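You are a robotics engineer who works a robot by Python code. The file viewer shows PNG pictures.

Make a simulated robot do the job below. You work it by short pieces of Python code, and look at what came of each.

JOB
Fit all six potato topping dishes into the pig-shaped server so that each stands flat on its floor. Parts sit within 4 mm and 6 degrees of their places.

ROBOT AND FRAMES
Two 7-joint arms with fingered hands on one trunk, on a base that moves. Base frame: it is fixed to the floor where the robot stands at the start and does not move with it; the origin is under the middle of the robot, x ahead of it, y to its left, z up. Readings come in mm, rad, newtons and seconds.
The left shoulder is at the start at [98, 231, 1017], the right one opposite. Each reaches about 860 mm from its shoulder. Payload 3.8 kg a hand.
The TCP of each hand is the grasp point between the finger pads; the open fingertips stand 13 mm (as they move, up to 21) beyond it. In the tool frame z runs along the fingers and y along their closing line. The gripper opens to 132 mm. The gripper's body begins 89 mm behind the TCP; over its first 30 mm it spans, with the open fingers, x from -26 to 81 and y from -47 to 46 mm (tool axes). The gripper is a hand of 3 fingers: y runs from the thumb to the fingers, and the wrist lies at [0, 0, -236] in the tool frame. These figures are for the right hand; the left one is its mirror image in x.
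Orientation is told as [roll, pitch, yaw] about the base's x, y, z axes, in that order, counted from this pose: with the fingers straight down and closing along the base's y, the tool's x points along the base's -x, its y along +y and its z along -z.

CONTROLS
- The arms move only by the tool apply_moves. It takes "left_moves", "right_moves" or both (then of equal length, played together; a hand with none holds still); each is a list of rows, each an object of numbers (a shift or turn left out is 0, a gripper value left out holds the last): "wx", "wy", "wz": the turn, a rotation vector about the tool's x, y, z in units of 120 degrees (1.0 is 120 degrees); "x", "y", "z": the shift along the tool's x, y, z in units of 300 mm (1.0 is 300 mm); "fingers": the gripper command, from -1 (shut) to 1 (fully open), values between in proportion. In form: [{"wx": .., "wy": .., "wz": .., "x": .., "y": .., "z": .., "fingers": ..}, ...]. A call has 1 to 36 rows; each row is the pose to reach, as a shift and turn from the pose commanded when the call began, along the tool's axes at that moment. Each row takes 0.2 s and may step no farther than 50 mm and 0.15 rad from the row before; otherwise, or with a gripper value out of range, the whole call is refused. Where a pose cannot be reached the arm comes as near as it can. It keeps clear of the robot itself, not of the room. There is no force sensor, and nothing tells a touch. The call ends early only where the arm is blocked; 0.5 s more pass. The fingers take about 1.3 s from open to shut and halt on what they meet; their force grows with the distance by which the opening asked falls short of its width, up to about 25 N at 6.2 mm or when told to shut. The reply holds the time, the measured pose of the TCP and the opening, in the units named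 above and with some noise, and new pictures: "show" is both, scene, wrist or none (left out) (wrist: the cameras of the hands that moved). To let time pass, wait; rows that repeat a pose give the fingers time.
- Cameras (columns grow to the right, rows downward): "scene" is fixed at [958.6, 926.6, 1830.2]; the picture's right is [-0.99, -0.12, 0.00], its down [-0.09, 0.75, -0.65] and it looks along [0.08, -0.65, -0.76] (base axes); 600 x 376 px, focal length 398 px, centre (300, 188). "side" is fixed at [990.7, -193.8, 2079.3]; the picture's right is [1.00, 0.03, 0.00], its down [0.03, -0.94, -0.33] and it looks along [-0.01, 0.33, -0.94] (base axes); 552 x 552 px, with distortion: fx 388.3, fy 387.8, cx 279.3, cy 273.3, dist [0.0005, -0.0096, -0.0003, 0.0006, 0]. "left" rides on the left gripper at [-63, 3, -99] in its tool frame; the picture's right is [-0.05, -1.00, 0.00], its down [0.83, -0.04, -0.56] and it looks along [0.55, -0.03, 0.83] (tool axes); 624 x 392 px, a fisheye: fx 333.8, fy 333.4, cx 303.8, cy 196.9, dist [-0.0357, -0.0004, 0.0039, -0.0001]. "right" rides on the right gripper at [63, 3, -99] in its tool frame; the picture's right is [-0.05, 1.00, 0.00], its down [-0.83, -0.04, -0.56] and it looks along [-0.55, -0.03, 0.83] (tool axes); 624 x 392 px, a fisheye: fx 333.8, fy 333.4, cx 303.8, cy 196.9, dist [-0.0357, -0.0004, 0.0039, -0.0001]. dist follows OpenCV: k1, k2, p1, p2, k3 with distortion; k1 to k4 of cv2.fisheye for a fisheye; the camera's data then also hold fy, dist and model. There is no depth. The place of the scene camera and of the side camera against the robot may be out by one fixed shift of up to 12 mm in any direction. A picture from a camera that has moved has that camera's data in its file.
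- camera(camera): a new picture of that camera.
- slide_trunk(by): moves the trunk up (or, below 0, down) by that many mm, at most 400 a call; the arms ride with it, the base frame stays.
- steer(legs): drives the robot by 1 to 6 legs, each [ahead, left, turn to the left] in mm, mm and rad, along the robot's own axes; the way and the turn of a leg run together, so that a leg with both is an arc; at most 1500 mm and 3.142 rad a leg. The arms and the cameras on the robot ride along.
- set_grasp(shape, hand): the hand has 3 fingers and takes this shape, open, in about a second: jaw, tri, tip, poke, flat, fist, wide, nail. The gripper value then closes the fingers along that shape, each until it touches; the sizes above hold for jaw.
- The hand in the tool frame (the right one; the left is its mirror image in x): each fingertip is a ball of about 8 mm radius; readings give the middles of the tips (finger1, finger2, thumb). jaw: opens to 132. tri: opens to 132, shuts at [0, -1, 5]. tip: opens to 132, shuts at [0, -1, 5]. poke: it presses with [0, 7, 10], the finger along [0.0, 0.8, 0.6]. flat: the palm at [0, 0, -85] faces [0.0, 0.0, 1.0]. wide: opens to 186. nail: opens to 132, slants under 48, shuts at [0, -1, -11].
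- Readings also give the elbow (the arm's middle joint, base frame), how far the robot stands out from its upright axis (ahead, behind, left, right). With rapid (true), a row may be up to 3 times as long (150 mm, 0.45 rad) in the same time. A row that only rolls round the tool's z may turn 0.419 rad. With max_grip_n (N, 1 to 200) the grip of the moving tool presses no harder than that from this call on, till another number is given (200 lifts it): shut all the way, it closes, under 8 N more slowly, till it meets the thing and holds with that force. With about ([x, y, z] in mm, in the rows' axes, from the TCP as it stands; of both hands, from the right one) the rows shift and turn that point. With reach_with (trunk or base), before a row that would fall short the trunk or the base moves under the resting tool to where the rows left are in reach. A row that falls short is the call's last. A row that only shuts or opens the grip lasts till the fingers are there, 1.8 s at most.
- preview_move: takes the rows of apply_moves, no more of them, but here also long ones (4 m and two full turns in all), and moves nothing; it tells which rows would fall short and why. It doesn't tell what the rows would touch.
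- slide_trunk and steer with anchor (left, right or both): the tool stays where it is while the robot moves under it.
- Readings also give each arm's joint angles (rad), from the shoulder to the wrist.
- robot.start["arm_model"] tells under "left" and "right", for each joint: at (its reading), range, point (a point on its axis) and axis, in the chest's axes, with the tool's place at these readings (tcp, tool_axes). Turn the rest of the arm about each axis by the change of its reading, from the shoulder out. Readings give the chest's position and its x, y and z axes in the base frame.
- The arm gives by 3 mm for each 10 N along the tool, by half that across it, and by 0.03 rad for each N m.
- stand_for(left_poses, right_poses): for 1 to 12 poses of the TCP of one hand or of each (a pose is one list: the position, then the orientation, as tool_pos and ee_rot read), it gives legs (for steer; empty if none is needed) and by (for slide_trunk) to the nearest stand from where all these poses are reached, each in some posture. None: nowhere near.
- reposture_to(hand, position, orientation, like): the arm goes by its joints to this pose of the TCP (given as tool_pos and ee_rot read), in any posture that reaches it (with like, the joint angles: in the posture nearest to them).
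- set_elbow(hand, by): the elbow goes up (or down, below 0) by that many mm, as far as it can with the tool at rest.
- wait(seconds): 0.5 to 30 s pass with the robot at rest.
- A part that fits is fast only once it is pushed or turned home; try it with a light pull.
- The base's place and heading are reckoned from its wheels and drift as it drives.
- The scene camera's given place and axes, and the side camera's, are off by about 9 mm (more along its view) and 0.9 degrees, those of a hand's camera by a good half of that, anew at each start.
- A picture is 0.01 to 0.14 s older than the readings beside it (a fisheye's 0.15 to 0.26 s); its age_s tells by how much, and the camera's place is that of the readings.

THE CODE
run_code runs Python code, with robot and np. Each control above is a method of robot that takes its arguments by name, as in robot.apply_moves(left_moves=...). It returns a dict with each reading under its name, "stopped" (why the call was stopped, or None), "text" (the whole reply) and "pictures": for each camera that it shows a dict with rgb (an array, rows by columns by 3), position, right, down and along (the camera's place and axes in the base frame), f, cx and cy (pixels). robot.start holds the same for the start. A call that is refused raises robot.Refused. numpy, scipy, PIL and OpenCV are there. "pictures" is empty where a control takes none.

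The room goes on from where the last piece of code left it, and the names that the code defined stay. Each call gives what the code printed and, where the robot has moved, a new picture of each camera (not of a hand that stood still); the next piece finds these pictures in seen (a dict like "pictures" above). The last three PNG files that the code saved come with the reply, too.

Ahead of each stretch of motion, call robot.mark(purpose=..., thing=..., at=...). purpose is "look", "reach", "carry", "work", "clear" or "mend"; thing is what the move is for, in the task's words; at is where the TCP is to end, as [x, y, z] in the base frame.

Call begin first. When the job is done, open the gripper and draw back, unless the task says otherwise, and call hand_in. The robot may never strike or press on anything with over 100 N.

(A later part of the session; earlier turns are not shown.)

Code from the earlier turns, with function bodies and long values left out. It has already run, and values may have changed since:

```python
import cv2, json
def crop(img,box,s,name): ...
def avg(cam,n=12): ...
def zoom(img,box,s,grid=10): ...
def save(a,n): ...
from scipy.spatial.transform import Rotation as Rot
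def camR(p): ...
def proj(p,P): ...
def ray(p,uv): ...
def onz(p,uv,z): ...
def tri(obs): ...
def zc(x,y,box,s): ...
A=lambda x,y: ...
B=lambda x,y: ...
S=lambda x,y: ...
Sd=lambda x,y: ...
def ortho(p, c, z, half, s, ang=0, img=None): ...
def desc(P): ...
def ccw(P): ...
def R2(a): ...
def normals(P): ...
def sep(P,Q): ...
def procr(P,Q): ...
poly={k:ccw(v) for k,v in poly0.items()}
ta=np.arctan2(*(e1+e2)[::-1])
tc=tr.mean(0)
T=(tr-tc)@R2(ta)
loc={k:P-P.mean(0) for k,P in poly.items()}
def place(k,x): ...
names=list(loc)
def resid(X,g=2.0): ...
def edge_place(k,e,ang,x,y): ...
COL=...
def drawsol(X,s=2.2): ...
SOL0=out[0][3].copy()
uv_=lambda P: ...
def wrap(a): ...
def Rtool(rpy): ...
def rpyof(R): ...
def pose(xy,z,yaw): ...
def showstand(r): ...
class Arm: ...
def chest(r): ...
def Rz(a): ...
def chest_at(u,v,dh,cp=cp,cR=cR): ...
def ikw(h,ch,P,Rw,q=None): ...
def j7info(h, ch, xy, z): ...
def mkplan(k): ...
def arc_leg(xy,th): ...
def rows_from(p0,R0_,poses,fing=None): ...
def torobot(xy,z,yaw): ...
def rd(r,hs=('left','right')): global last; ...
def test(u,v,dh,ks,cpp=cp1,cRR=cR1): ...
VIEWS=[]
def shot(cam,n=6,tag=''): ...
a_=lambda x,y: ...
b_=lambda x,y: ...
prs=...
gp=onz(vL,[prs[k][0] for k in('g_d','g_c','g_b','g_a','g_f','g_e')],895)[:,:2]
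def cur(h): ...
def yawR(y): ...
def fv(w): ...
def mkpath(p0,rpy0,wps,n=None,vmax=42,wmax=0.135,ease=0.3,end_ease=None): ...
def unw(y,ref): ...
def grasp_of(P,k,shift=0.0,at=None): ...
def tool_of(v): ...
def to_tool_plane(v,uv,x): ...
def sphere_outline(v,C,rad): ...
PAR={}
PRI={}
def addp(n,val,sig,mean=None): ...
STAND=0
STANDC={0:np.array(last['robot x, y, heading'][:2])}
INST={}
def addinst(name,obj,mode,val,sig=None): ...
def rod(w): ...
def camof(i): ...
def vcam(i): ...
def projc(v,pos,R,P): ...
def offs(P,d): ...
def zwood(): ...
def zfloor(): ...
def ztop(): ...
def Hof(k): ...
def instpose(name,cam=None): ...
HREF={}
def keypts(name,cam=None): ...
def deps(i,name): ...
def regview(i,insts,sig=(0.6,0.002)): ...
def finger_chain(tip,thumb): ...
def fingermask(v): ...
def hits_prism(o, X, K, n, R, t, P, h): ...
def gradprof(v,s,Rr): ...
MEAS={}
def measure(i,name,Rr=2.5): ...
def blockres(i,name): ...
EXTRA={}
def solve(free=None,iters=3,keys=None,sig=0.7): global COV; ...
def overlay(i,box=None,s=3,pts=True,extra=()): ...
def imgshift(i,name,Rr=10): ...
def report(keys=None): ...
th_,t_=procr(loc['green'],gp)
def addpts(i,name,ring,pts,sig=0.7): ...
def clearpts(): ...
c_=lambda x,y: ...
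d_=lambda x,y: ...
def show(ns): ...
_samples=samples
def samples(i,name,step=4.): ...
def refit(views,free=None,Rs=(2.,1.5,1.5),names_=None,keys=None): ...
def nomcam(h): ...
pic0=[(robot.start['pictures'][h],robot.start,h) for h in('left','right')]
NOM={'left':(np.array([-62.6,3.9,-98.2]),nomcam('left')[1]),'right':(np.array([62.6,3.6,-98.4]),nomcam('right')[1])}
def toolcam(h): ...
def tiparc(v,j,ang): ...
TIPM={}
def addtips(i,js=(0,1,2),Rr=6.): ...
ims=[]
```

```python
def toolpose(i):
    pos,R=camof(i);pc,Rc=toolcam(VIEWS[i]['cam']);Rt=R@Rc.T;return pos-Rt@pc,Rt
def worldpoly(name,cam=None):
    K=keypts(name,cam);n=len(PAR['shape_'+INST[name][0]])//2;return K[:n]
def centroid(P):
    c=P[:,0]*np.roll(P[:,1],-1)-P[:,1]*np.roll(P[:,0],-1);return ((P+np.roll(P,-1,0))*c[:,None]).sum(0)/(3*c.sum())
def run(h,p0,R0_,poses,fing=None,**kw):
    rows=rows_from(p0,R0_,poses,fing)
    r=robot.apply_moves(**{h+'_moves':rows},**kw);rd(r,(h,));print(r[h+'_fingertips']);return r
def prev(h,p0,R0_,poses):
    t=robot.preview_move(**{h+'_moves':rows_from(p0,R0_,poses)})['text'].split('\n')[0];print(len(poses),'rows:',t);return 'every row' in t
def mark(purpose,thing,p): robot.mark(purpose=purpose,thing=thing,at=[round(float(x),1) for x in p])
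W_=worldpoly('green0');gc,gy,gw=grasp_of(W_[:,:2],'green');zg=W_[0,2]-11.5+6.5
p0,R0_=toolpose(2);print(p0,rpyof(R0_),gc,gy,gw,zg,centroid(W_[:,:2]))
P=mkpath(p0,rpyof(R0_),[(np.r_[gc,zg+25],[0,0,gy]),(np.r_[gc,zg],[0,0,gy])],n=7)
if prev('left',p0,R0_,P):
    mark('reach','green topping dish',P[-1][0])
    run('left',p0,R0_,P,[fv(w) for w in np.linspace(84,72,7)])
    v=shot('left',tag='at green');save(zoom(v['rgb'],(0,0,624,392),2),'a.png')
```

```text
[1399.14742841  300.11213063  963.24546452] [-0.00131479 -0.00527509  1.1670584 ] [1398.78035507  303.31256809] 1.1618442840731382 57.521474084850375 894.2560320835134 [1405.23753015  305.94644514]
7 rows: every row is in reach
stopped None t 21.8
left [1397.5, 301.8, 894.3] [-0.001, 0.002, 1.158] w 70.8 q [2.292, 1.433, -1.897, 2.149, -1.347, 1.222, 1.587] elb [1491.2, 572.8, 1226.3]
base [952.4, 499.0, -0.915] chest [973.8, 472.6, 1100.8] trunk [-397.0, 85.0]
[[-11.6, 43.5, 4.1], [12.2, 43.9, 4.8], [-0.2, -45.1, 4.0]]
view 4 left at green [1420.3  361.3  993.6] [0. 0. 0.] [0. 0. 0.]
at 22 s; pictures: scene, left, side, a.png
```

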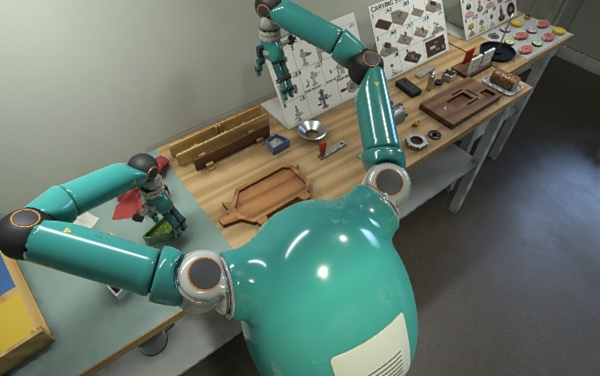

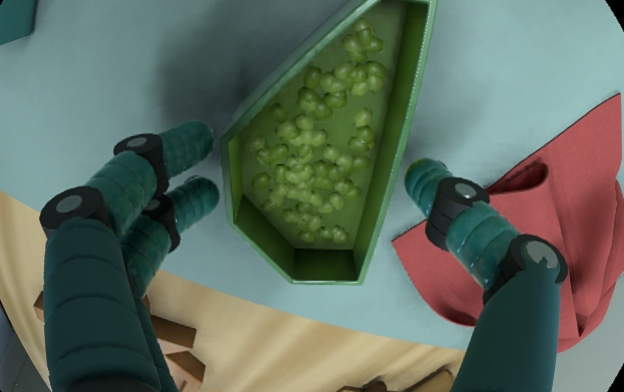

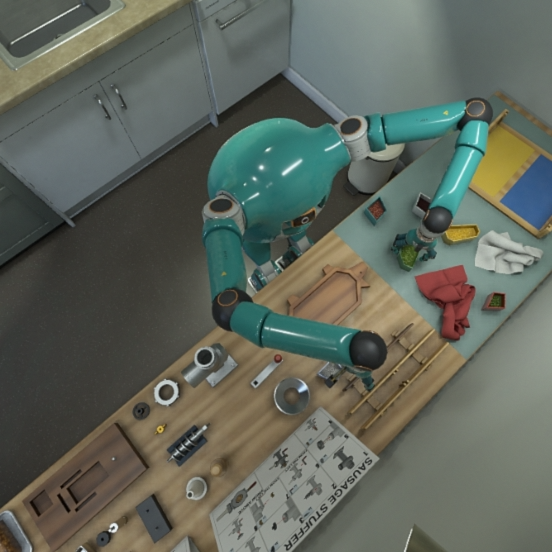

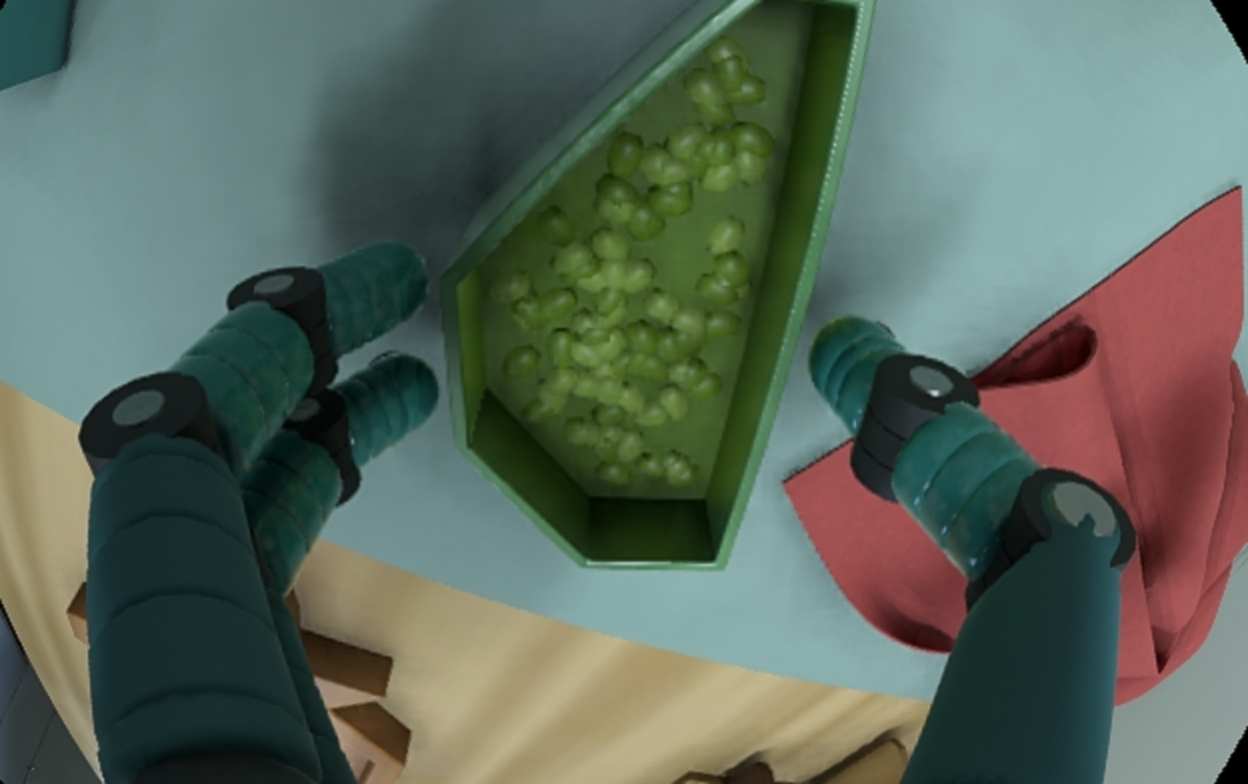

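```python
regview(4,['green0']);print(imgshift(4,'green0',8));solve(['v4'],3,[(4,'green0')],sig=2)
refit([4],['v4'],Rs=(3,2),keys=[(4,'green0')]);refit(range(5),Rs=(2,1.5,1.5))
report();show(['he_left','he_right','zmat','zwood_d','floor','top','trayw','wall','H','tipr','v2','v4'])
print(*desc(PAR['shape_green'].reshape(-1,2)))
def intool(i,name):
    p,R=toolpose(i);return (worldpoly(name,camof(i))-p)@R
print(intool(4,'green0').round(1))
def tplane(i,uv,x):
    v=VIEWS[i];pc,Rc=toolcam(v['cam']);vv=dict(v);vv['position']=pc;vv['right'],vv['down'],vv['along']=Rc.T
    d=ray(vv,uv);return pc+d*((x-pc[0])/d[:,0])[:,None]
for i,a,b,c in((0,[(64,207),(90,148)],[(534,254),(518,192)],None),(2,[(64,207),(124,142)],[(543,255),(478,189)],None),(4,[(69,203),(137,142)],[(540,255),(465,190)],[(154,204)])):
    print(i,tplane(i,a,-21).round(1).tolist(),tplane(i,b,-10).round(1).tolist(),c and tplane(i,c,3).round(1))
save(overlay(4,(180,0,480,300),4),'a.png')
```

```text
(np.float64(0.0), np.float64(3.0))
(0, 'green0') 130 med 0.10 in 0.99 | (0, 'white0') 96 med 0.29 in 0.86 | (0, 'yellow0') 126 med 0.15 in 0.93 | (0, 'teal0') 95 med 0.27 in 0.77 | (0, 'tray0') 149 med 0.17 in 0.92 | (1, 'green0') 79 med 0.28 in 0.77 | (1, 'blue0') 84 med 0.40 in 0.74 | (1, 'tray0') 118 med 0.28 in 0.89 | (2, 'green0') 208 med 0.24 in 0.80 | (3, 'blue0') 110 med 0.12 in 0.98 | (3, 'tray0') 127 med 0.24 in 0.90 | (4, 'green0') 377 med 0.21 in 0.90 | 
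he_left [-7.5340e-01  2.5964e+00  1.8927e+00 -3.7000e-03 -4.0000e-03  2.0000e-03] +- [0.45  0.585 0.874 0.003 0.003 0.003]
he_right [-2.3601e+00  2.8530e-01 -8.8152e+00  5.7000e-03 -3.0000e-04  3.5000e-03] +- [0.647 0.609 0.905 0.003 0.003 0.002]
zmat [863.08] +- [1.156]
zwood_d [0.4] +- [0.966]
floor [2.27] +- [0.972]
top [14.69] +- [0.928]
trayw [11.96] +- [0.247]
wall [2.53] +- [0.033]
H [37.11] +- [0.653]
tipr [8.02] +- [0.339]
v2 [-0.5632 -0.2524  0.1397  0.      0.001  -0.0023] +- [0.435 0.458 0.453 0.002 0.002 0.002]
v4 [ 0.0152  0.239  -0.4012  0.0005  0.0006  0.0018] +- [0.432 0.428 0.444 0.002 0.002 0.002]
c [0. 0.] L [ 33.2  39.5  30.4 113.4  16.6  67.3] ang [138. 142. 127.  94.  90. 128.] area 5135
[[-17.4  29.   -5. ]
 [ 15.9  29.3  -4.9]
 [ 47.4   5.4  -4.8]
 [ 47.2 -25.   -4.8]
 [-65.9 -32.7  -5.2]
 [-67.2 -16.1  -5.2]]
0 [[-21.0, 57.6, -48.9], [-21.0, 68.9, -18.5]] [[-10.0, -58.9, -47.2], [-10.0, -72.0, -16.0]] None
2 [[-21.0, 57.6, -48.9], [-21.0, 57.6, -14.8]] [[-10.0, -62.1, -47.9], [-10.0, -54.3, -15.7]] None
4 [[-21.0, 57.1, -47.3], [-21.0, 52.7, -15.0]] [[-10.0, -60.9, -47.8], [-10.0, -48.7, -16.8]] [[  3.   52.4 -13. ]]
at 22 s; pictures: a.png
```

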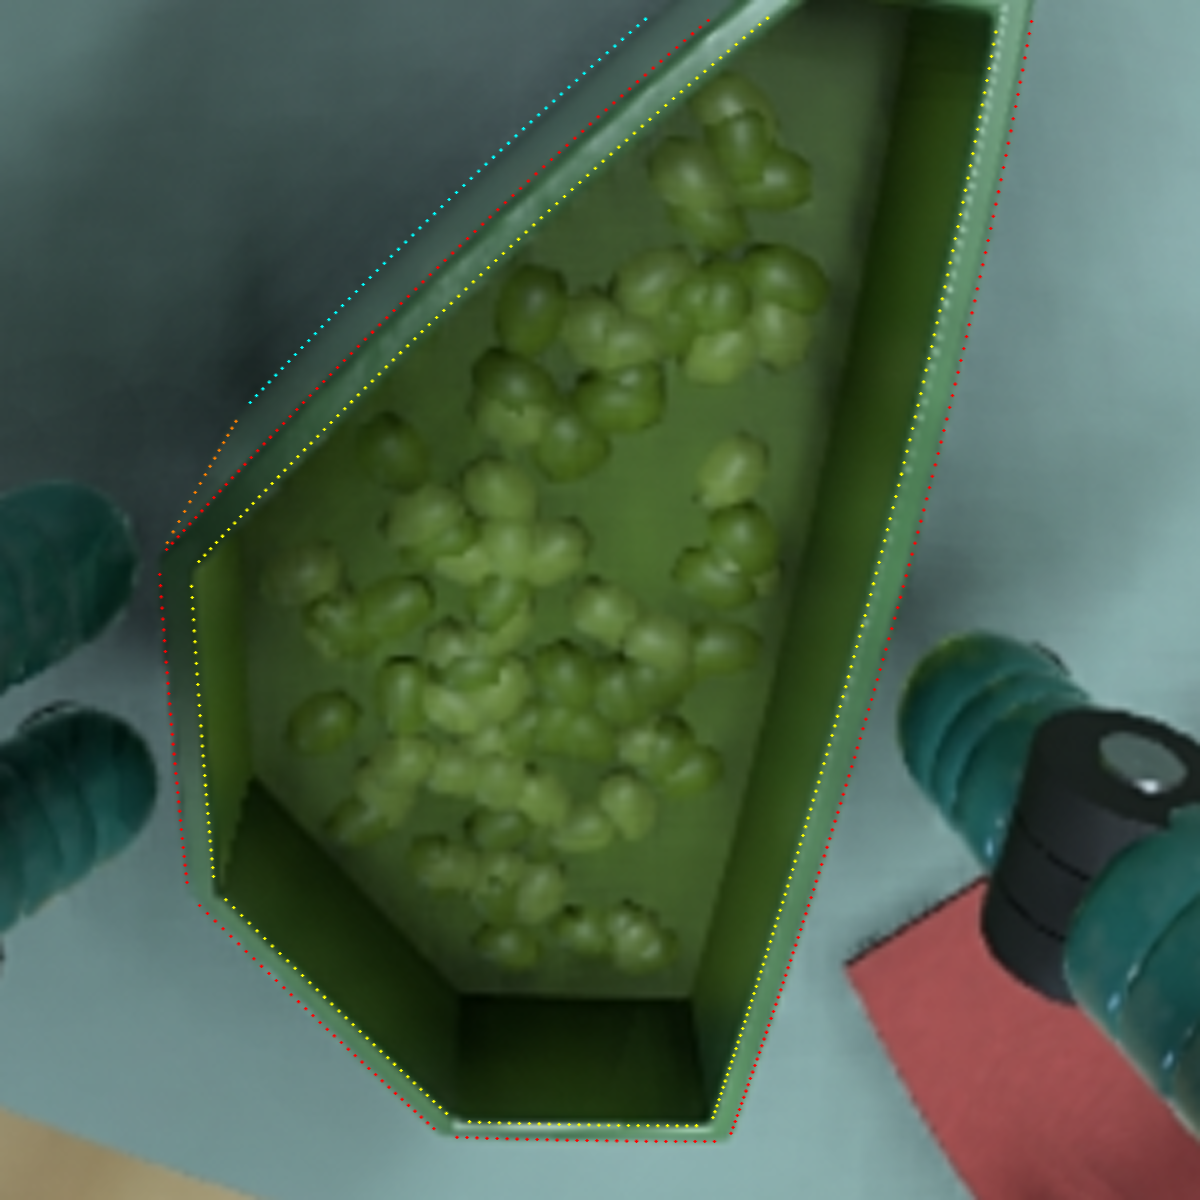

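```python
mark('reach','green topping dish',toolpose(4)[0])
r=robot.apply_moves(left_moves=[{'fingers':-1}],max_grip_n=10);rd(r,('left',));print(r['left_fingertips'])
v=shot('left',tag='gripped green');i=len(VIEWS)-1
def newhand(name,obj,i,t,R):
    pos,Rc=camof(i);HREF[name]=Rc.T@R;addinst(name,obj,'hand',np.r_[Rc.T@(t-pos),0,0,0],[6,6,6,.1,.1,.1])
regview(i,[]);PAR['v%d'%i][:]=0
newhand('greenH','green',4,*instpose('green0'));VIEWS[i]['insts']=['greenH']
print(imgshift(i,'greenH',10));solve(['pose_greenH'],3,[(i,'greenH')],sig=2)
refit([i],['pose_greenH'],Rs=(4,3,2,1.5),keys=[(i,'greenH')]);report([(i,'greenH')]);show(['pose_greenH'])
print(intool(i,'greenH').round(1))
save(overlay(i,(120,0,520,320),3),'a.png')
```

```text
stopped None t 23.1
left [1397.5, 301.8, 894.3] [-0.001, 0.002, 1.158] w 53.2 q [2.292, 1.433, -1.895, 2.15, -1.347, 1.222, 1.588] elb [1491.2, 572.8, 1226.3]
base [952.4, 499.0, -0.915] chest [973.8, 472.6, 1100.8] trunk [-397.0, 85.0]
[[-11.8, 35.8, 5.2], [12.1, 35.5, 5.8], [-0.5, -34.6, 4.0]]
view 5 left gripped green [1420.2  361.4  993.6] [0. 0. 0.] [0. 0. 0.]
(np.float64(1.5), np.float64(1.0))
(5, 'greenH') 325 med 0.21 in 0.87 | 
pose_greenH [ 4.4000e+00 -2.8270e+01  1.3708e+02 -0.0000e+00 -1.0000e-02 -0.0000e+00] +- [0.144 0.048 0.137 0.005 0.006 0.002]
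[[-17.5  28.4  -5.7]
 [ 15.7  28.7  -5.7]
 [ 47.2   4.9  -5.6]
 [ 47.2 -25.5  -5.5]
 [-66.  -33.4  -5.3]
 [-67.3 -16.8  -5.4]]
at 23 s; pictures: scene, left, side, a.png
```

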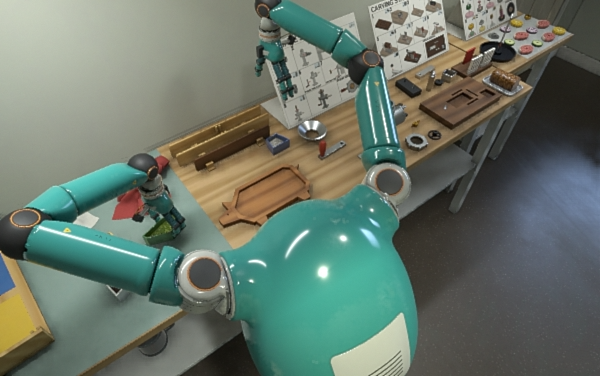

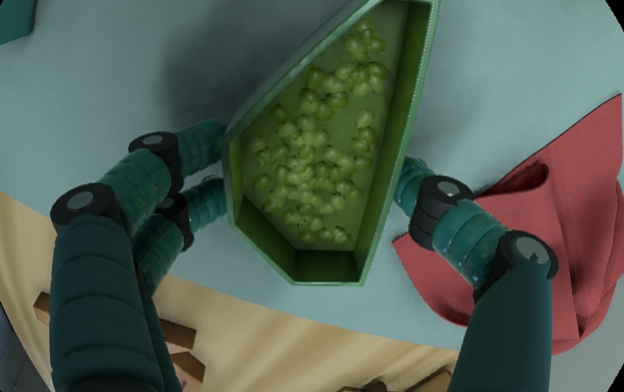

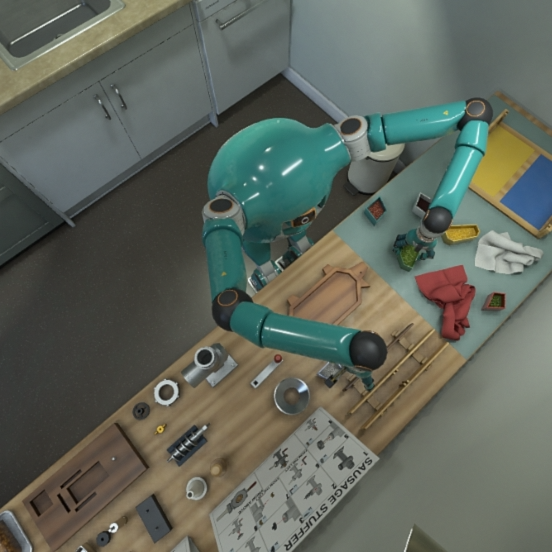

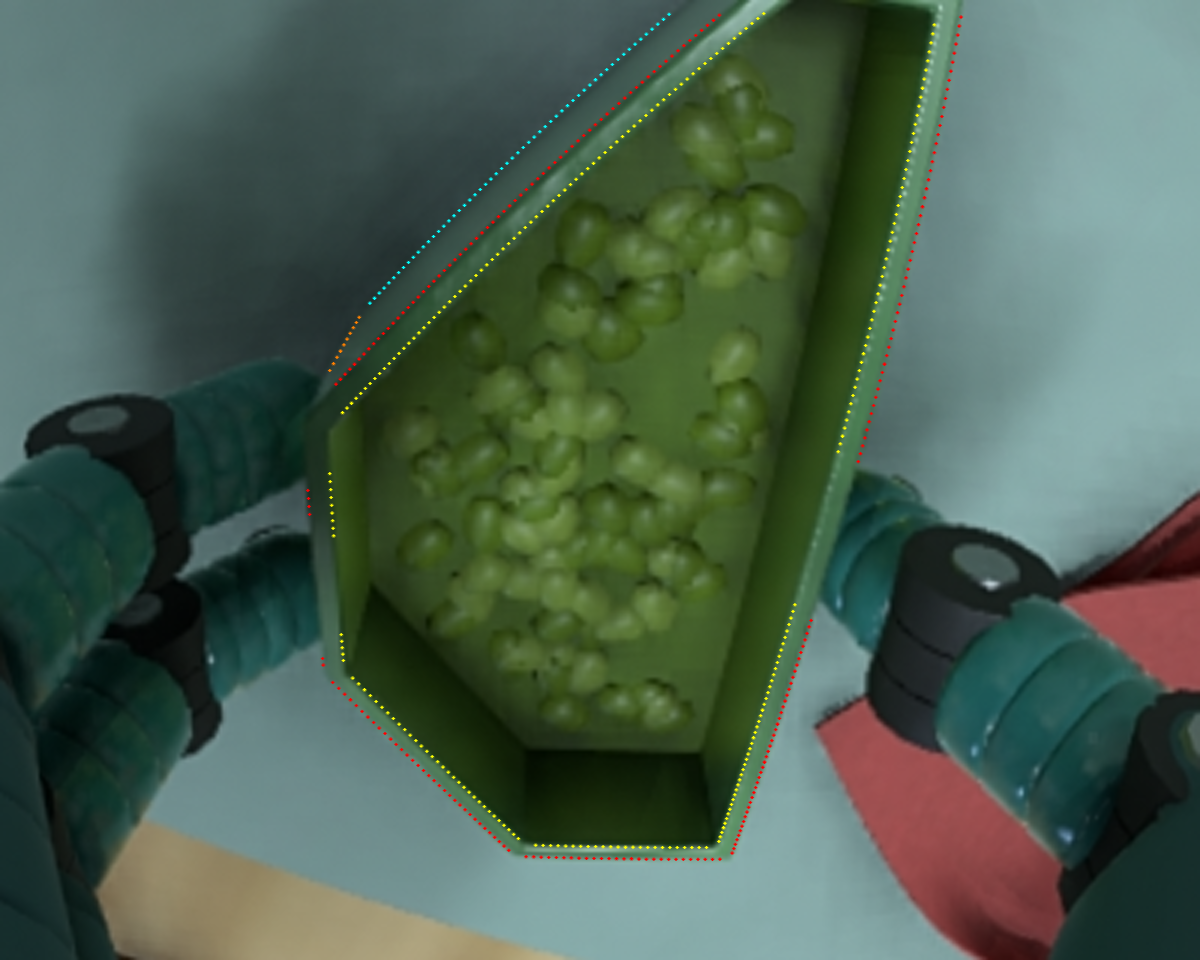

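```python
for i_,k in enumerate(names): addp('lay_'+k,SOL0[3*i_:3*i_+3],[10,10,.2])
addp('gap',[2.,1.5],2.)
def shp(k): return PAR['shape_'+k].reshape(-1,2)
def lay(k): x=PAR['lay_'+k];return shp(k)@R2(x[2]).T+x[:2]
WALLS={'yellow':{0:0,1:1,2:2,3:3,5:7},'green':{0:5,1:6,2:7,4:3,5:4},'blue':{3:3},'white':{0:3},'teal':{3:7},'red':{2:7}}
ADJ=[('blue',2,'yellow',4),('teal',0,'yellow',4),('white',1,'green',3),('red',1,'green',3),('blue',0,'white',3),('red',3,'teal',2),('blue',1,'teal',1),('red',0,'white',2)]
def edist(P,e,Q,f):
    n=normals(Q)[f];return (P[[e,(e+1)%len(P)]]-Q[f])@n
def layres():
    r=[];Tt=shp('tray');g=PAR['gap']
    for k,d in WALLS.items():
        for e,f in d.items(): r+=list(-edist(lay(k),e,Tt,f)-g[1])
    for a,e,b,f in ADJ: r+=list(edist(lay(a),e,lay(b),f)-g[0])
    r+=[edist(lay('teal'),1,lay('white'),2)[1]-g[0]]
    return np.array(r)
LAYP=['lay_'+k for k in names]+['gap']
EXTRA['lay']=(LAYP+['shape_'+k for k in names+['tray']],lambda:layres()/0.5)
solve(LAYP,4,keys=[]);print(layres().round(1),PAR['gap'])
refit(range(6),Rs=(1.5,1.5));print(layres().round(1),PAR['gap'])
for k in names+['tray']:print(k,*desc(shp(k)))
show(['he_left','he_right','zmat','zwood_d','floor','top','H','pose_tray0'])
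def drawlay(extra=(),s=4.4):
    im=np.full((600,1200,3),255,np.uint8);f=lambda P:np.int32(np.c_[590+P[:,0]*s,290-P[:,1]*s]*8)
    cv2.polylines(im,[f(shp('tray'))],True,(0,0,0),1,cv2.LINE_AA,3)
    for k in names:cv2.polylines(im,[f(lay(k))],True,COL[k],1,cv2.LINE_AA,3)
    for P_,c in extra:cv2.polylines(im,[f(P_)],True,c,2,cv2.LINE_AA,3)
    return im
save(drawlay(),'a.png')
for k in names:print(k,lay(k).round(1).tolist())
```

```text
[ 0.2 -0.6  0.3  0.1 -0.2  0.3 -0.6  0.2 -0.2  0.2  0.4 -0.7 -0.1  0.9
  0.   0.   1.  -0.3 -0.  -0.3 -0.1 -0.1  0.5 -0.5  0.8 -0.3 -0.6 -0.1
 -0.2  0.2 -0.2  0.3 -0.1  0.1  0.5 -0.4 -0.3  0.2 -0.2  0.3  0.4 -0.6
 -0.1 -0.6  0.7] [1.87744581 2.5714469 ]
[-0.  -0.1  0.1  0.  -0.   0.  -0.1 -0.  -0.   0.   0.1 -0.2  0.   0.2
 -0.1  0.1  0.1  0.  -0.  -0.   0.  -0.   0.1 -0.   0.   0.  -0.  -0.
 -0.   0.   0.   0.  -0.  -0.   0.  -0.  -0.  -0.  -0.   0.   0.  -0.
 -0.  -0.   0.1] [1.96163808 2.49129719]
teal c [ 0. -0.] L [62.5 57.4 60.  69.2] ang [100.  74. 118.  68.] area 3646
white c [-0.  0.] L [48.5 62.7 70.6 58.2] ang [108.  94.  80.  78.] area 3525
yellow c [-0. -0.] L [ 22.   83.3  21.7  26.4 115.8  46.7] ang [135. 134. 135. 136. 100.  80.] area 5708
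green c [0. 0.] L [ 33.3  39.4  30.5 114.4  16.9  67.1] ang [138. 142. 127.  94.  86. 132.] area 5148
red c [-0. -0.] L [58.1 49.9 38.5 59.9] ang [ 62. 100.  86. 112.] area 2496
blue c [-0.  0.] L [58.  45.4 51.1 71.3] ang [ 72. 102. 106.  80.] area 3087
tray c [0. 0.] L [ 24.3  85.2  23.7 171.2  69.3  35.2  40.9 193.4] ang [135. 134. 135. 136. 132. 138. 143. 127.] area 26109
he_left [-7.2490e-01  2.6818e+00  1.9486e+00 -3.0000e-03 -4.1000e-03  1.8000e-03] +- [0.441 0.575 0.871 0.003 0.002 0.002]
he_right [-2.2913e+00  3.1840e-01 -8.8376e+00  6.0000e-03 -6.0000e-04  3.4000e-03] +- [0.639 0.607 0.891 0.003 0.003 0.002]
zmat [863.04] +- [1.138]
zwood_d [0.31] +- [0.958]
floor [2.2] +- [0.963]
top [14.64] +- [0.918]
H [36.96] +- [0.625]
pose_tray0 [1.12674e+03 1.34080e+02 7.60000e-01] +- [1.479 1.499 0.012]
teal [[-45.8, 55.0], [-56.8, -6.5], [0.3, -0.7], [23.4, 54.7]]
white [[7.1, -59.3], [55.6, -59.6], [60.2, 2.8], [-10.1, -3.7]]
yellow [[-94.5, 55.2], [-110.2, 39.8], [-110.1, -43.5], [-94.7, -58.8], [-68.2, -58.9], [-47.8, 55.1]]
green [[119.7, -10.2], [120.1, 23.1], [96.4, 54.6], [66.0, 54.6], [57.6, -59.6], [74.4, -59.7]]
red [[2.5, -0.6], [60.3, 4.8], [64.0, 54.6], [25.5, 54.8]]
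blue [[5.1, -59.3], [-12.1, -4.0], [-57.2, -8.5], [-66.2, -58.9]]
at 23 s; pictures: a.png
```

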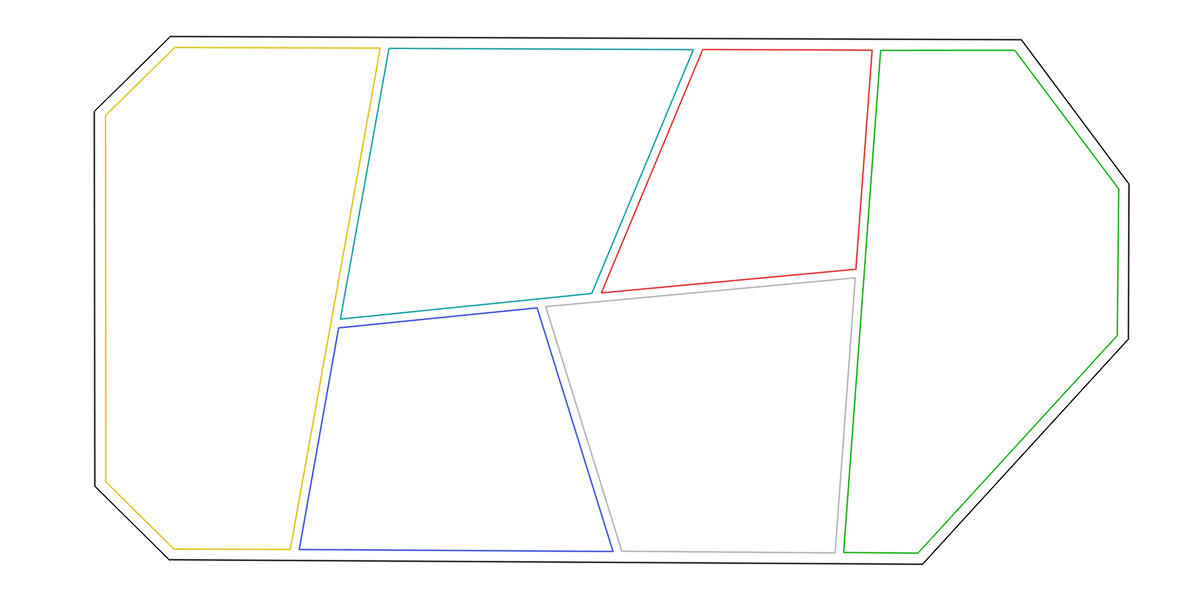

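```python
TRAY='tray0'
def target_pose(k,off=(0,0),dz=0.,dth=0.):
    xt=PAR['pose_'+TRAY];x=PAR['lay_'+k]
    return np.r_[xt[:2]+R2(xt[2])@(x[:2]+np.array(off)),zfloor()+dz],rod([0,0,xt[2]+x[2]+dth])
def tool_for(i,name,tgt):
    p,R=toolpose(i);t,Rd=instpose(name,camof(i));Rrel=Rd.T@R;prel=Rd.T@(p-t)
    return tgt[0]+tgt[1]@prel,tgt[1]@Rrel
i=5;p0,R0_=toolpose(i);e0=rpyof(R0_)
pt,Rt=tool_for(i,'greenH',target_pose('green',dz=24));et=rpyof(Rt);et[2]=unw(et[2],e0[2]);et[:2]=0;print(p0,e0,pt,et,uv_(pt))
mid=(p0+pt)/2;mid[2]=945
P=mkpath(p0,e0,[(p0+[0,0,30],e0),(mid,(e0+et)/2),(pt+[0,0,8],et+(e0-et)*.04),(pt,et)],vmax=35,wmax=.13,ease=.25)
if prev('left',p0,R0_,P):
    mark('carry','green topping dish',pt);run('left',p0,R0_,P)
    v=shot('left',tag='green over tray');v2=shot('right',tag='green over tray')
    save(zoom(v['rgb'],(0,0,624,392),2),'a.png');save(zoom(v2['rgb'],(300,30,600,330),3),'b.png')
```

```text
[1398.5949312   302.13516939  895.63005124] [-1.01432959e-03  3.60077862e-03  1.15776977e+00] [1188.15035228  201.99513572  921.03913951] [ 0.          0.         -0.81834783] [[-113.  160.]]
21 rows: every row is in reach
stopped None t 27.6
left [1188.6, 201.4, 920.8] [-0.003, -0.003, -0.821] w 52.8 q [2.297, 0.798, -1.59, 2.032, -1.279, 1.29, 0.183] elb [1416.4, 381.7, 1230.3]
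base [952.4, 498.9, -0.915] chest [973.9, 472.4, 1100.4] trunk [-397.0, 85.0]
[[-11.3, 34.4, 4.8], [12.1, 35.5, 5.8], [-0.5, -34.6, 4.0]]
view 6 left green over tray [1233.4  158.9 1019.1] [0. 0. 0.] [0. 0. 0.]
view 7 right green over tray [1090.1 -128.4 1223. ] [0. 0. 0.] [0. 0. 0.]
at 28 s; pictures: scene, left, side, a.png, b.png
```

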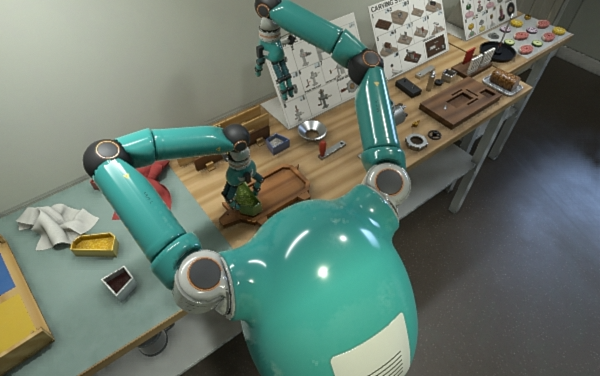

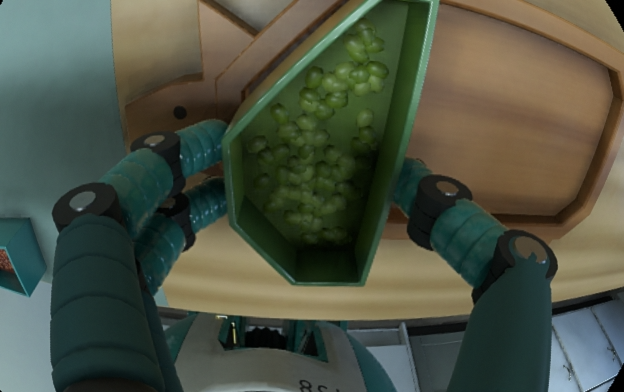

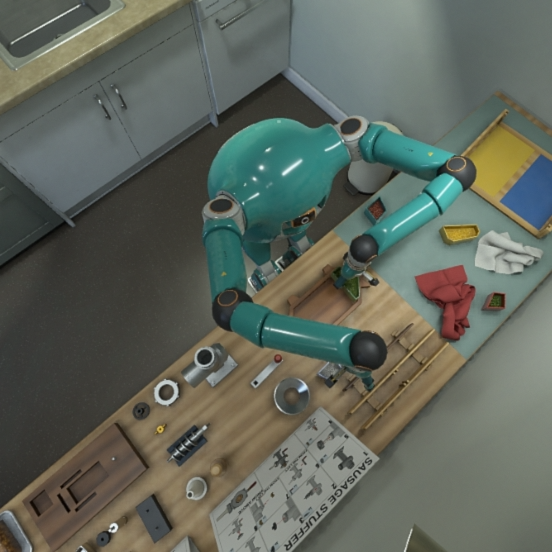

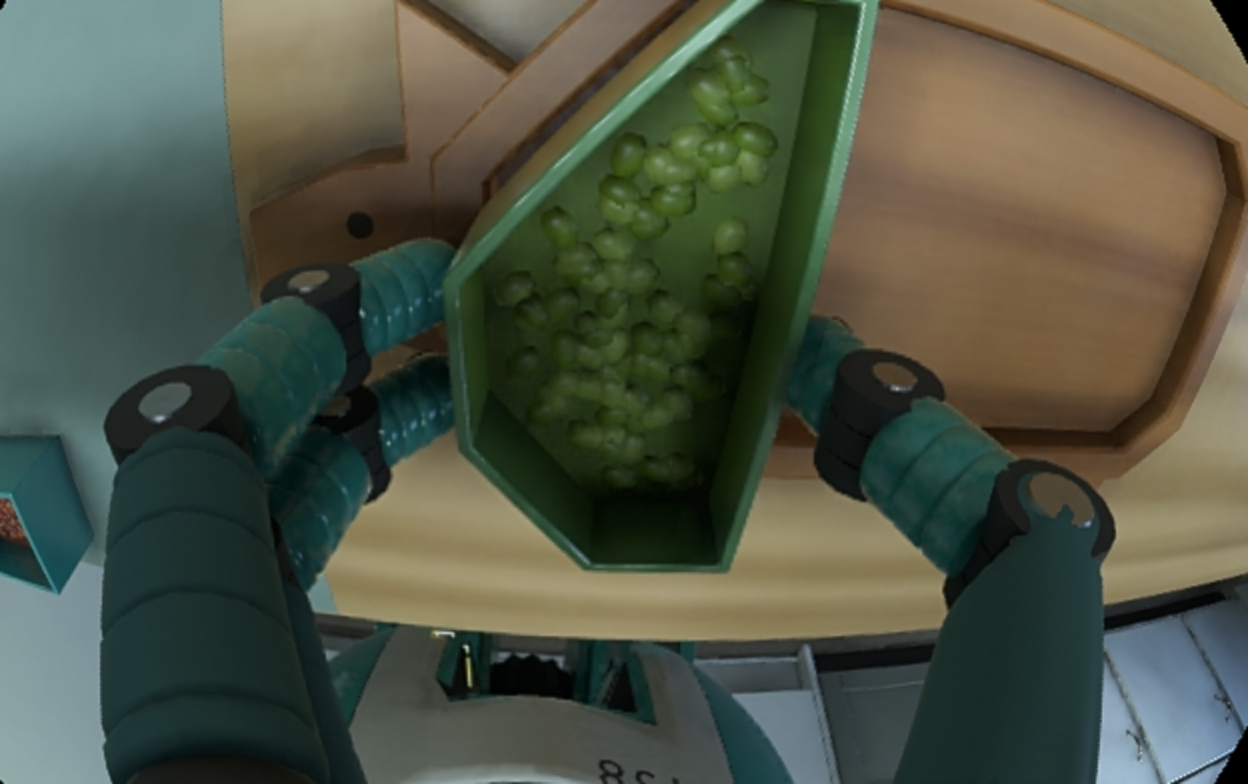

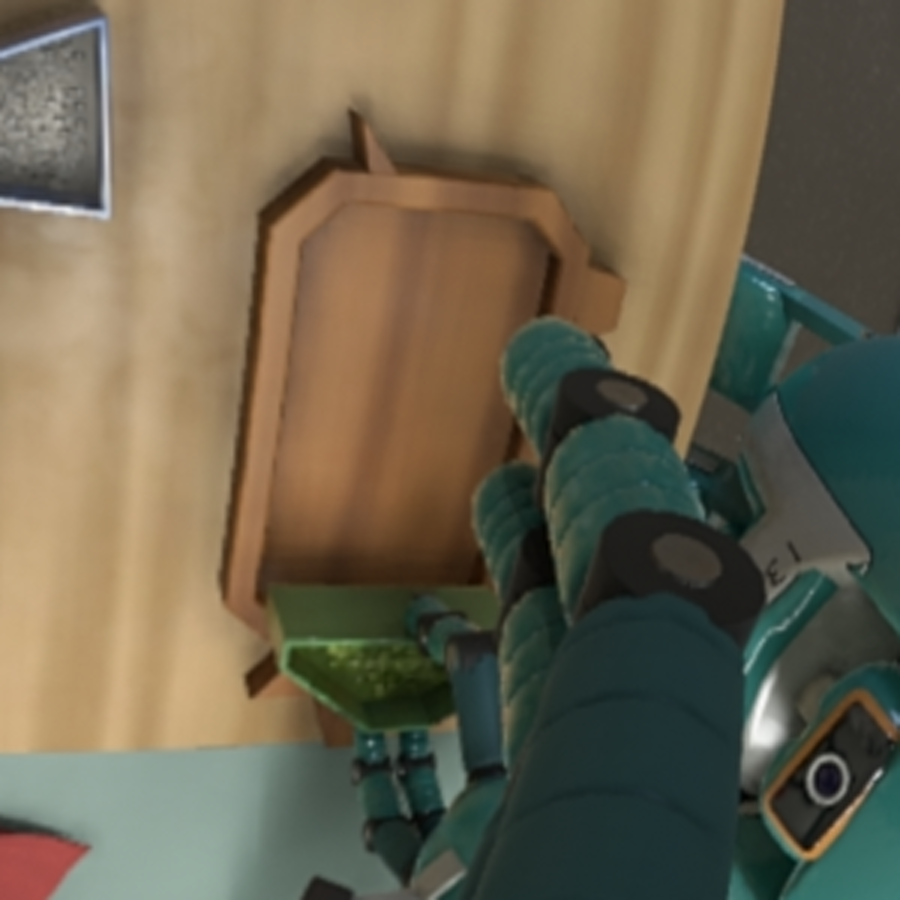

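```python
def clonehand(new,old):
    HREF[new]=HREF[old];addinst(new,INST[old][0],'hand',PAR['pose_'+old],[3,3,3,.05,.05,.05])
def fitview(i,free,Rs=(4,3,2,1.5),coarse=()):
    ks=[(i,n) for n in VIEWS[i]['insts']]
    if coarse:
        for n in coarse: print('shift',n,imgshift(i,n,8),end='; ')
        solve(free,3,[(i,n) for n in coarse],sig=2)
    refit([i],free,Rs=Rs,keys=ks);report(ks)
def intray(name,cam=None):
    xt=PAR['pose_'+TRAY];K=worldpoly(name,cam);return np.c_[(K[:,:2]-xt[:2])@R2(xt[2]),K[:,2]-zfloor()-Hof(INST[name][0])]
def err(name,cam=None,off=(0,0)):
    k=INST[name][0];K=intray(name,cam);L=lay(k)+np.array(off);th,t=procr(L,K[:,:2])
    d=K[:,:2].mean(0)-L.mean(0);print(name,'off',d.round(2),'deg %.2f'%np.degrees(th),'corner z',K[:,2].round(1));return d,th
clonehand('greenH2','greenH');regview(6,['greenH2','tray0'])
fitview(6,['v6','pose_greenH2'],coarse=['tray0'])
refit(range(7),Rs=(2,1.5));report([(6,'tray0'),(6,'greenH2')])
show(['he_left','he_right','zmat','zwood_d','floor','top','H','v6','gap','trayw']);print(*desc(shp('tray')))
err('greenH2',camof(6));print(intool(6,'greenH2').round(1))
save(overlay(6,(100,0,624,300),3),'a.png')
```

```text
shift tray0 (np.float64(0.0), np.float64(2.0)); (6, 'greenH2') 331 med 0.19 in 0.86 | (6, 'tray0') 208 med 0.33 in 0.75 | 
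(6, 'tray0') 211 med 0.22 in 0.90 | (6, 'greenH2') 332 med 0.19 in 0.91 | 
he_left [-9.9370e-01  2.4357e+00  2.0217e+00 -3.4000e-03 -2.5000e-03 -1.4000e-03] +- [0.422 0.547 0.821 0.003 0.002 0.002]
he_right [-2.2745e+00  4.8580e-01 -9.0254e+00  6.8000e-03 -1.1000e-03  4.1000e-03] +- [0.616 0.592 0.854 0.003 0.002 0.002]
zmat [863.07] +- [1.075]
zwood_d [0.2] +- [0.9]
floor [1.87] +- [0.861]
top [14.8] +- [0.846]
H [36.88] +- [0.6]
v6 [ 0.2374 -0.0149 -0.164   0.0003 -0.001   0.0027] +- [0.449 0.491 0.468 0.002 0.002 0.002]
gap [1.88 2.61] +- [0.485 0.342]
trayw [11.9] +- [0.11]
c [0. 0.] L [ 23.8  84.8  24.6 170.8  69.2  35.4  41.3 193.8] ang [135. 135. 135. 135. 133. 138. 143. 127.] area 26165
greenH2 off [-0.42  0.29] deg 0.99 corner z [23.7 24.2 24.4 24.  22.2 22.4]
[[-17.3  28.4  -5. ]
 [ 15.9  28.4  -5.4]
 [ 47.2   4.5  -5.6]
 [ 46.9 -26.   -5.1]
 [-67.3 -33.4  -3.4]
 [-67.2 -16.5  -3.6]]
at 28 s; pictures: a.png
```

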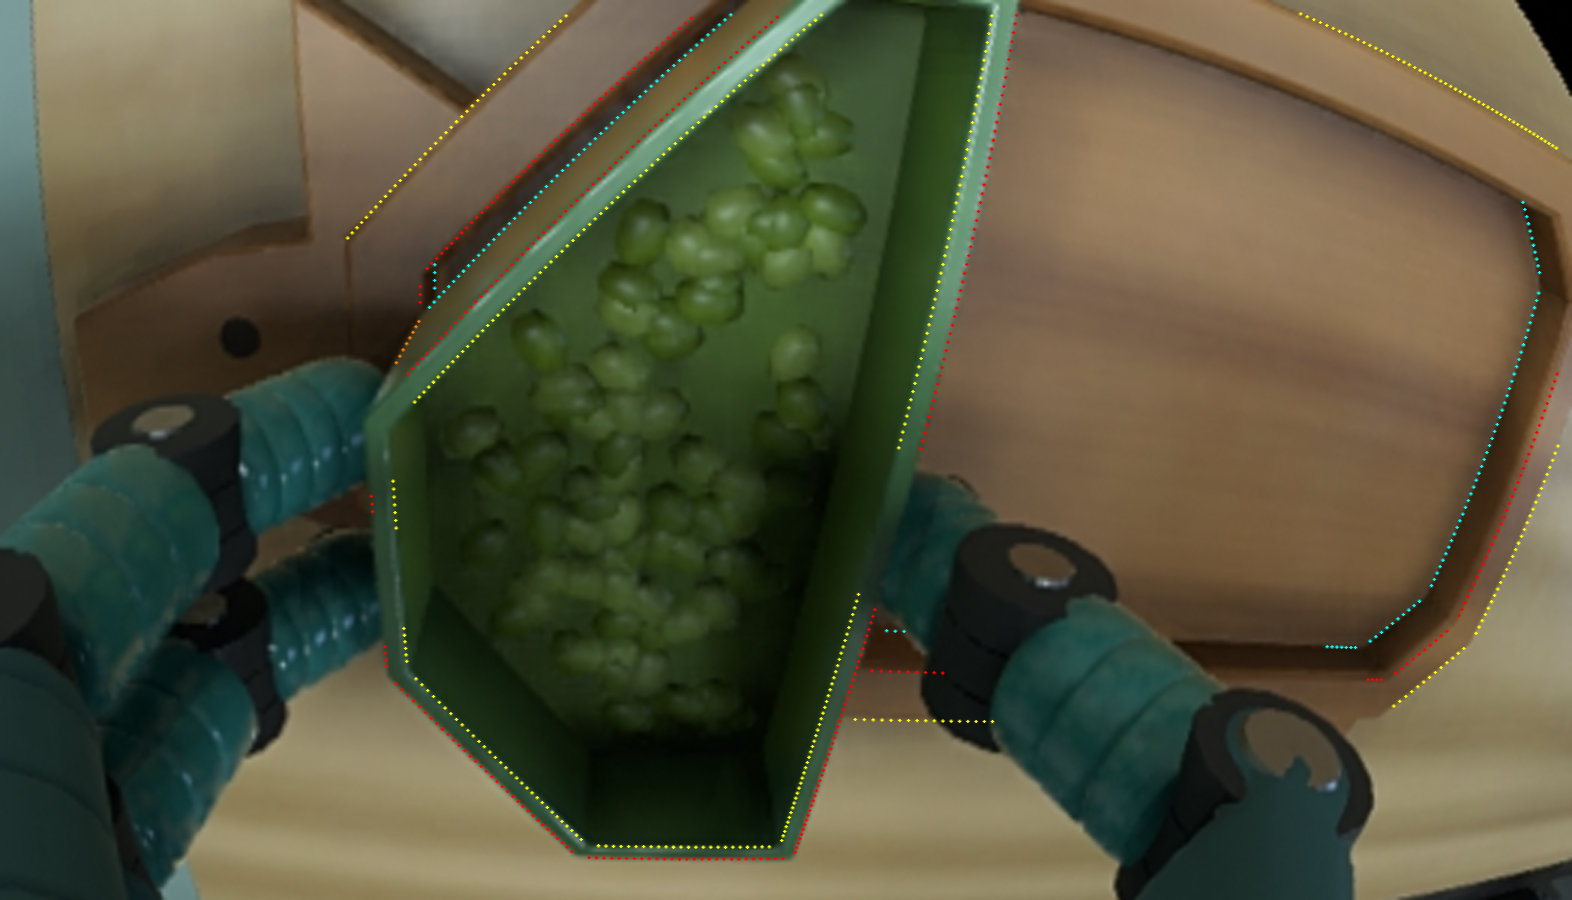

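```python
def finger_chain(tip,thumb):
    s=-1 if thumb else 1;y=abs(tip[1]);x=tip[0]
    j3=np.array([x,s*np.interp(y,[8,35,44,50,74],[20,42,49,55,72] if thumb else [25,46.5,53,57.6,69]),np.interp(y,[8,35,50,74],[-11,-15,-15,-17])])
    j2=np.array([x,s*np.interp(y,[8,35,50,74],[44,55,60,59]),-47.]);j1=np.array([x,s*36.,-90])
    return [np.array(tip,float),j3,j2,j1]
def lower(h,i,name,k,off=(0,0),dz=-0.6,clear=17.,steps=(None,)):
    p0,R0_=toolpose(i);t,Rd=instpose(name,camof(i));z0=t[2]-zfloor()
    zs=[z0-(z0-clear)*.5,clear,clear-1,10,5.5,2,dz] if z0>clear+1 else list(np.linspace(z0,dz,4)[1:])
    P=[tool_for(i,name,target_pose(k,off,dz=z)) for z in zs]
    return p0,R0_,P
p0,R0_,P=lower('left',6,'greenH2','green');print(P[-1][0]-p0,rpyof(P[-1][1]),rpyof(R0_))
if prev('left',p0,R0_,P):
    mark('carry','green topping dish',P[-1][0]);run('left',p0,R0_,P)
    v=shot('left',tag='green down');i=len(VIEWS)-1
    clonehand('greenH3','greenH2');regview(i,['greenH3','tray0']);fitview(i,['v%d'%i,'pose_greenH3'],coarse=['tray0'])
    show(['v%d'%i]);err('greenH3',camof(i));print(intool(i,'greenH3').round(1));save(overlay(i,(100,0,624,300),3),'a.png')
```

```text
[  0.62187847   0.03440232 -24.23399733] [-0.01377477 -0.01445179 -0.83281313] [-1.76066557e-03  6.65367966e-04 -8.15750741e-01]
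7 rows: every row is in reach
stopped None t 29.3
left [1188.9, 201.2, 901.7] [-0.013, -0.016, -0.833] w 52.7 q [2.265, 0.789, -1.611, 2.053, -1.346, 1.255, 0.201] elb [1416.7, 376.6, 1221.1]
base [952.4, 499.0, -0.915] chest [973.6, 472.9, 1100.6] trunk [-397.0, 85.0]
[[-11.3, 34.4, 4.8], [12.1, 35.5, 5.8], [-0.5, -34.6, 4.0]]
view 8 left green down [1232.9  160.4 1000.5] [0. 0. 0.] [0. 0. 0.]
shift tray0 (np.float64(1.0), np.float64(-1.0)); (8, 'greenH3') 326 med 0.18 in 0.87 | (8, 'tray0') 188 med 0.21 in 0.84 | 
v8 [ 0.2559  0.4293 -0.3493 -0.0005  0.0011 -0.0044] +- [0.175 0.354 0.267 0.001 0.001 0.001]
greenH3 off [0.4  0.38] deg 0.03 corner z [5.  5.3 5.1 4.6 3.6 3.8]
[[-17.5  28.1  -6. ]
 [ 15.7  27.9  -6.8]
 [ 46.9   3.9  -6.8]
 [ 46.5 -26.5  -6. ]
 [-67.7 -33.5  -3.1]
 [-67.6 -16.6  -3.5]]
at 29 s; pictures: scene, left, side, a.png
```

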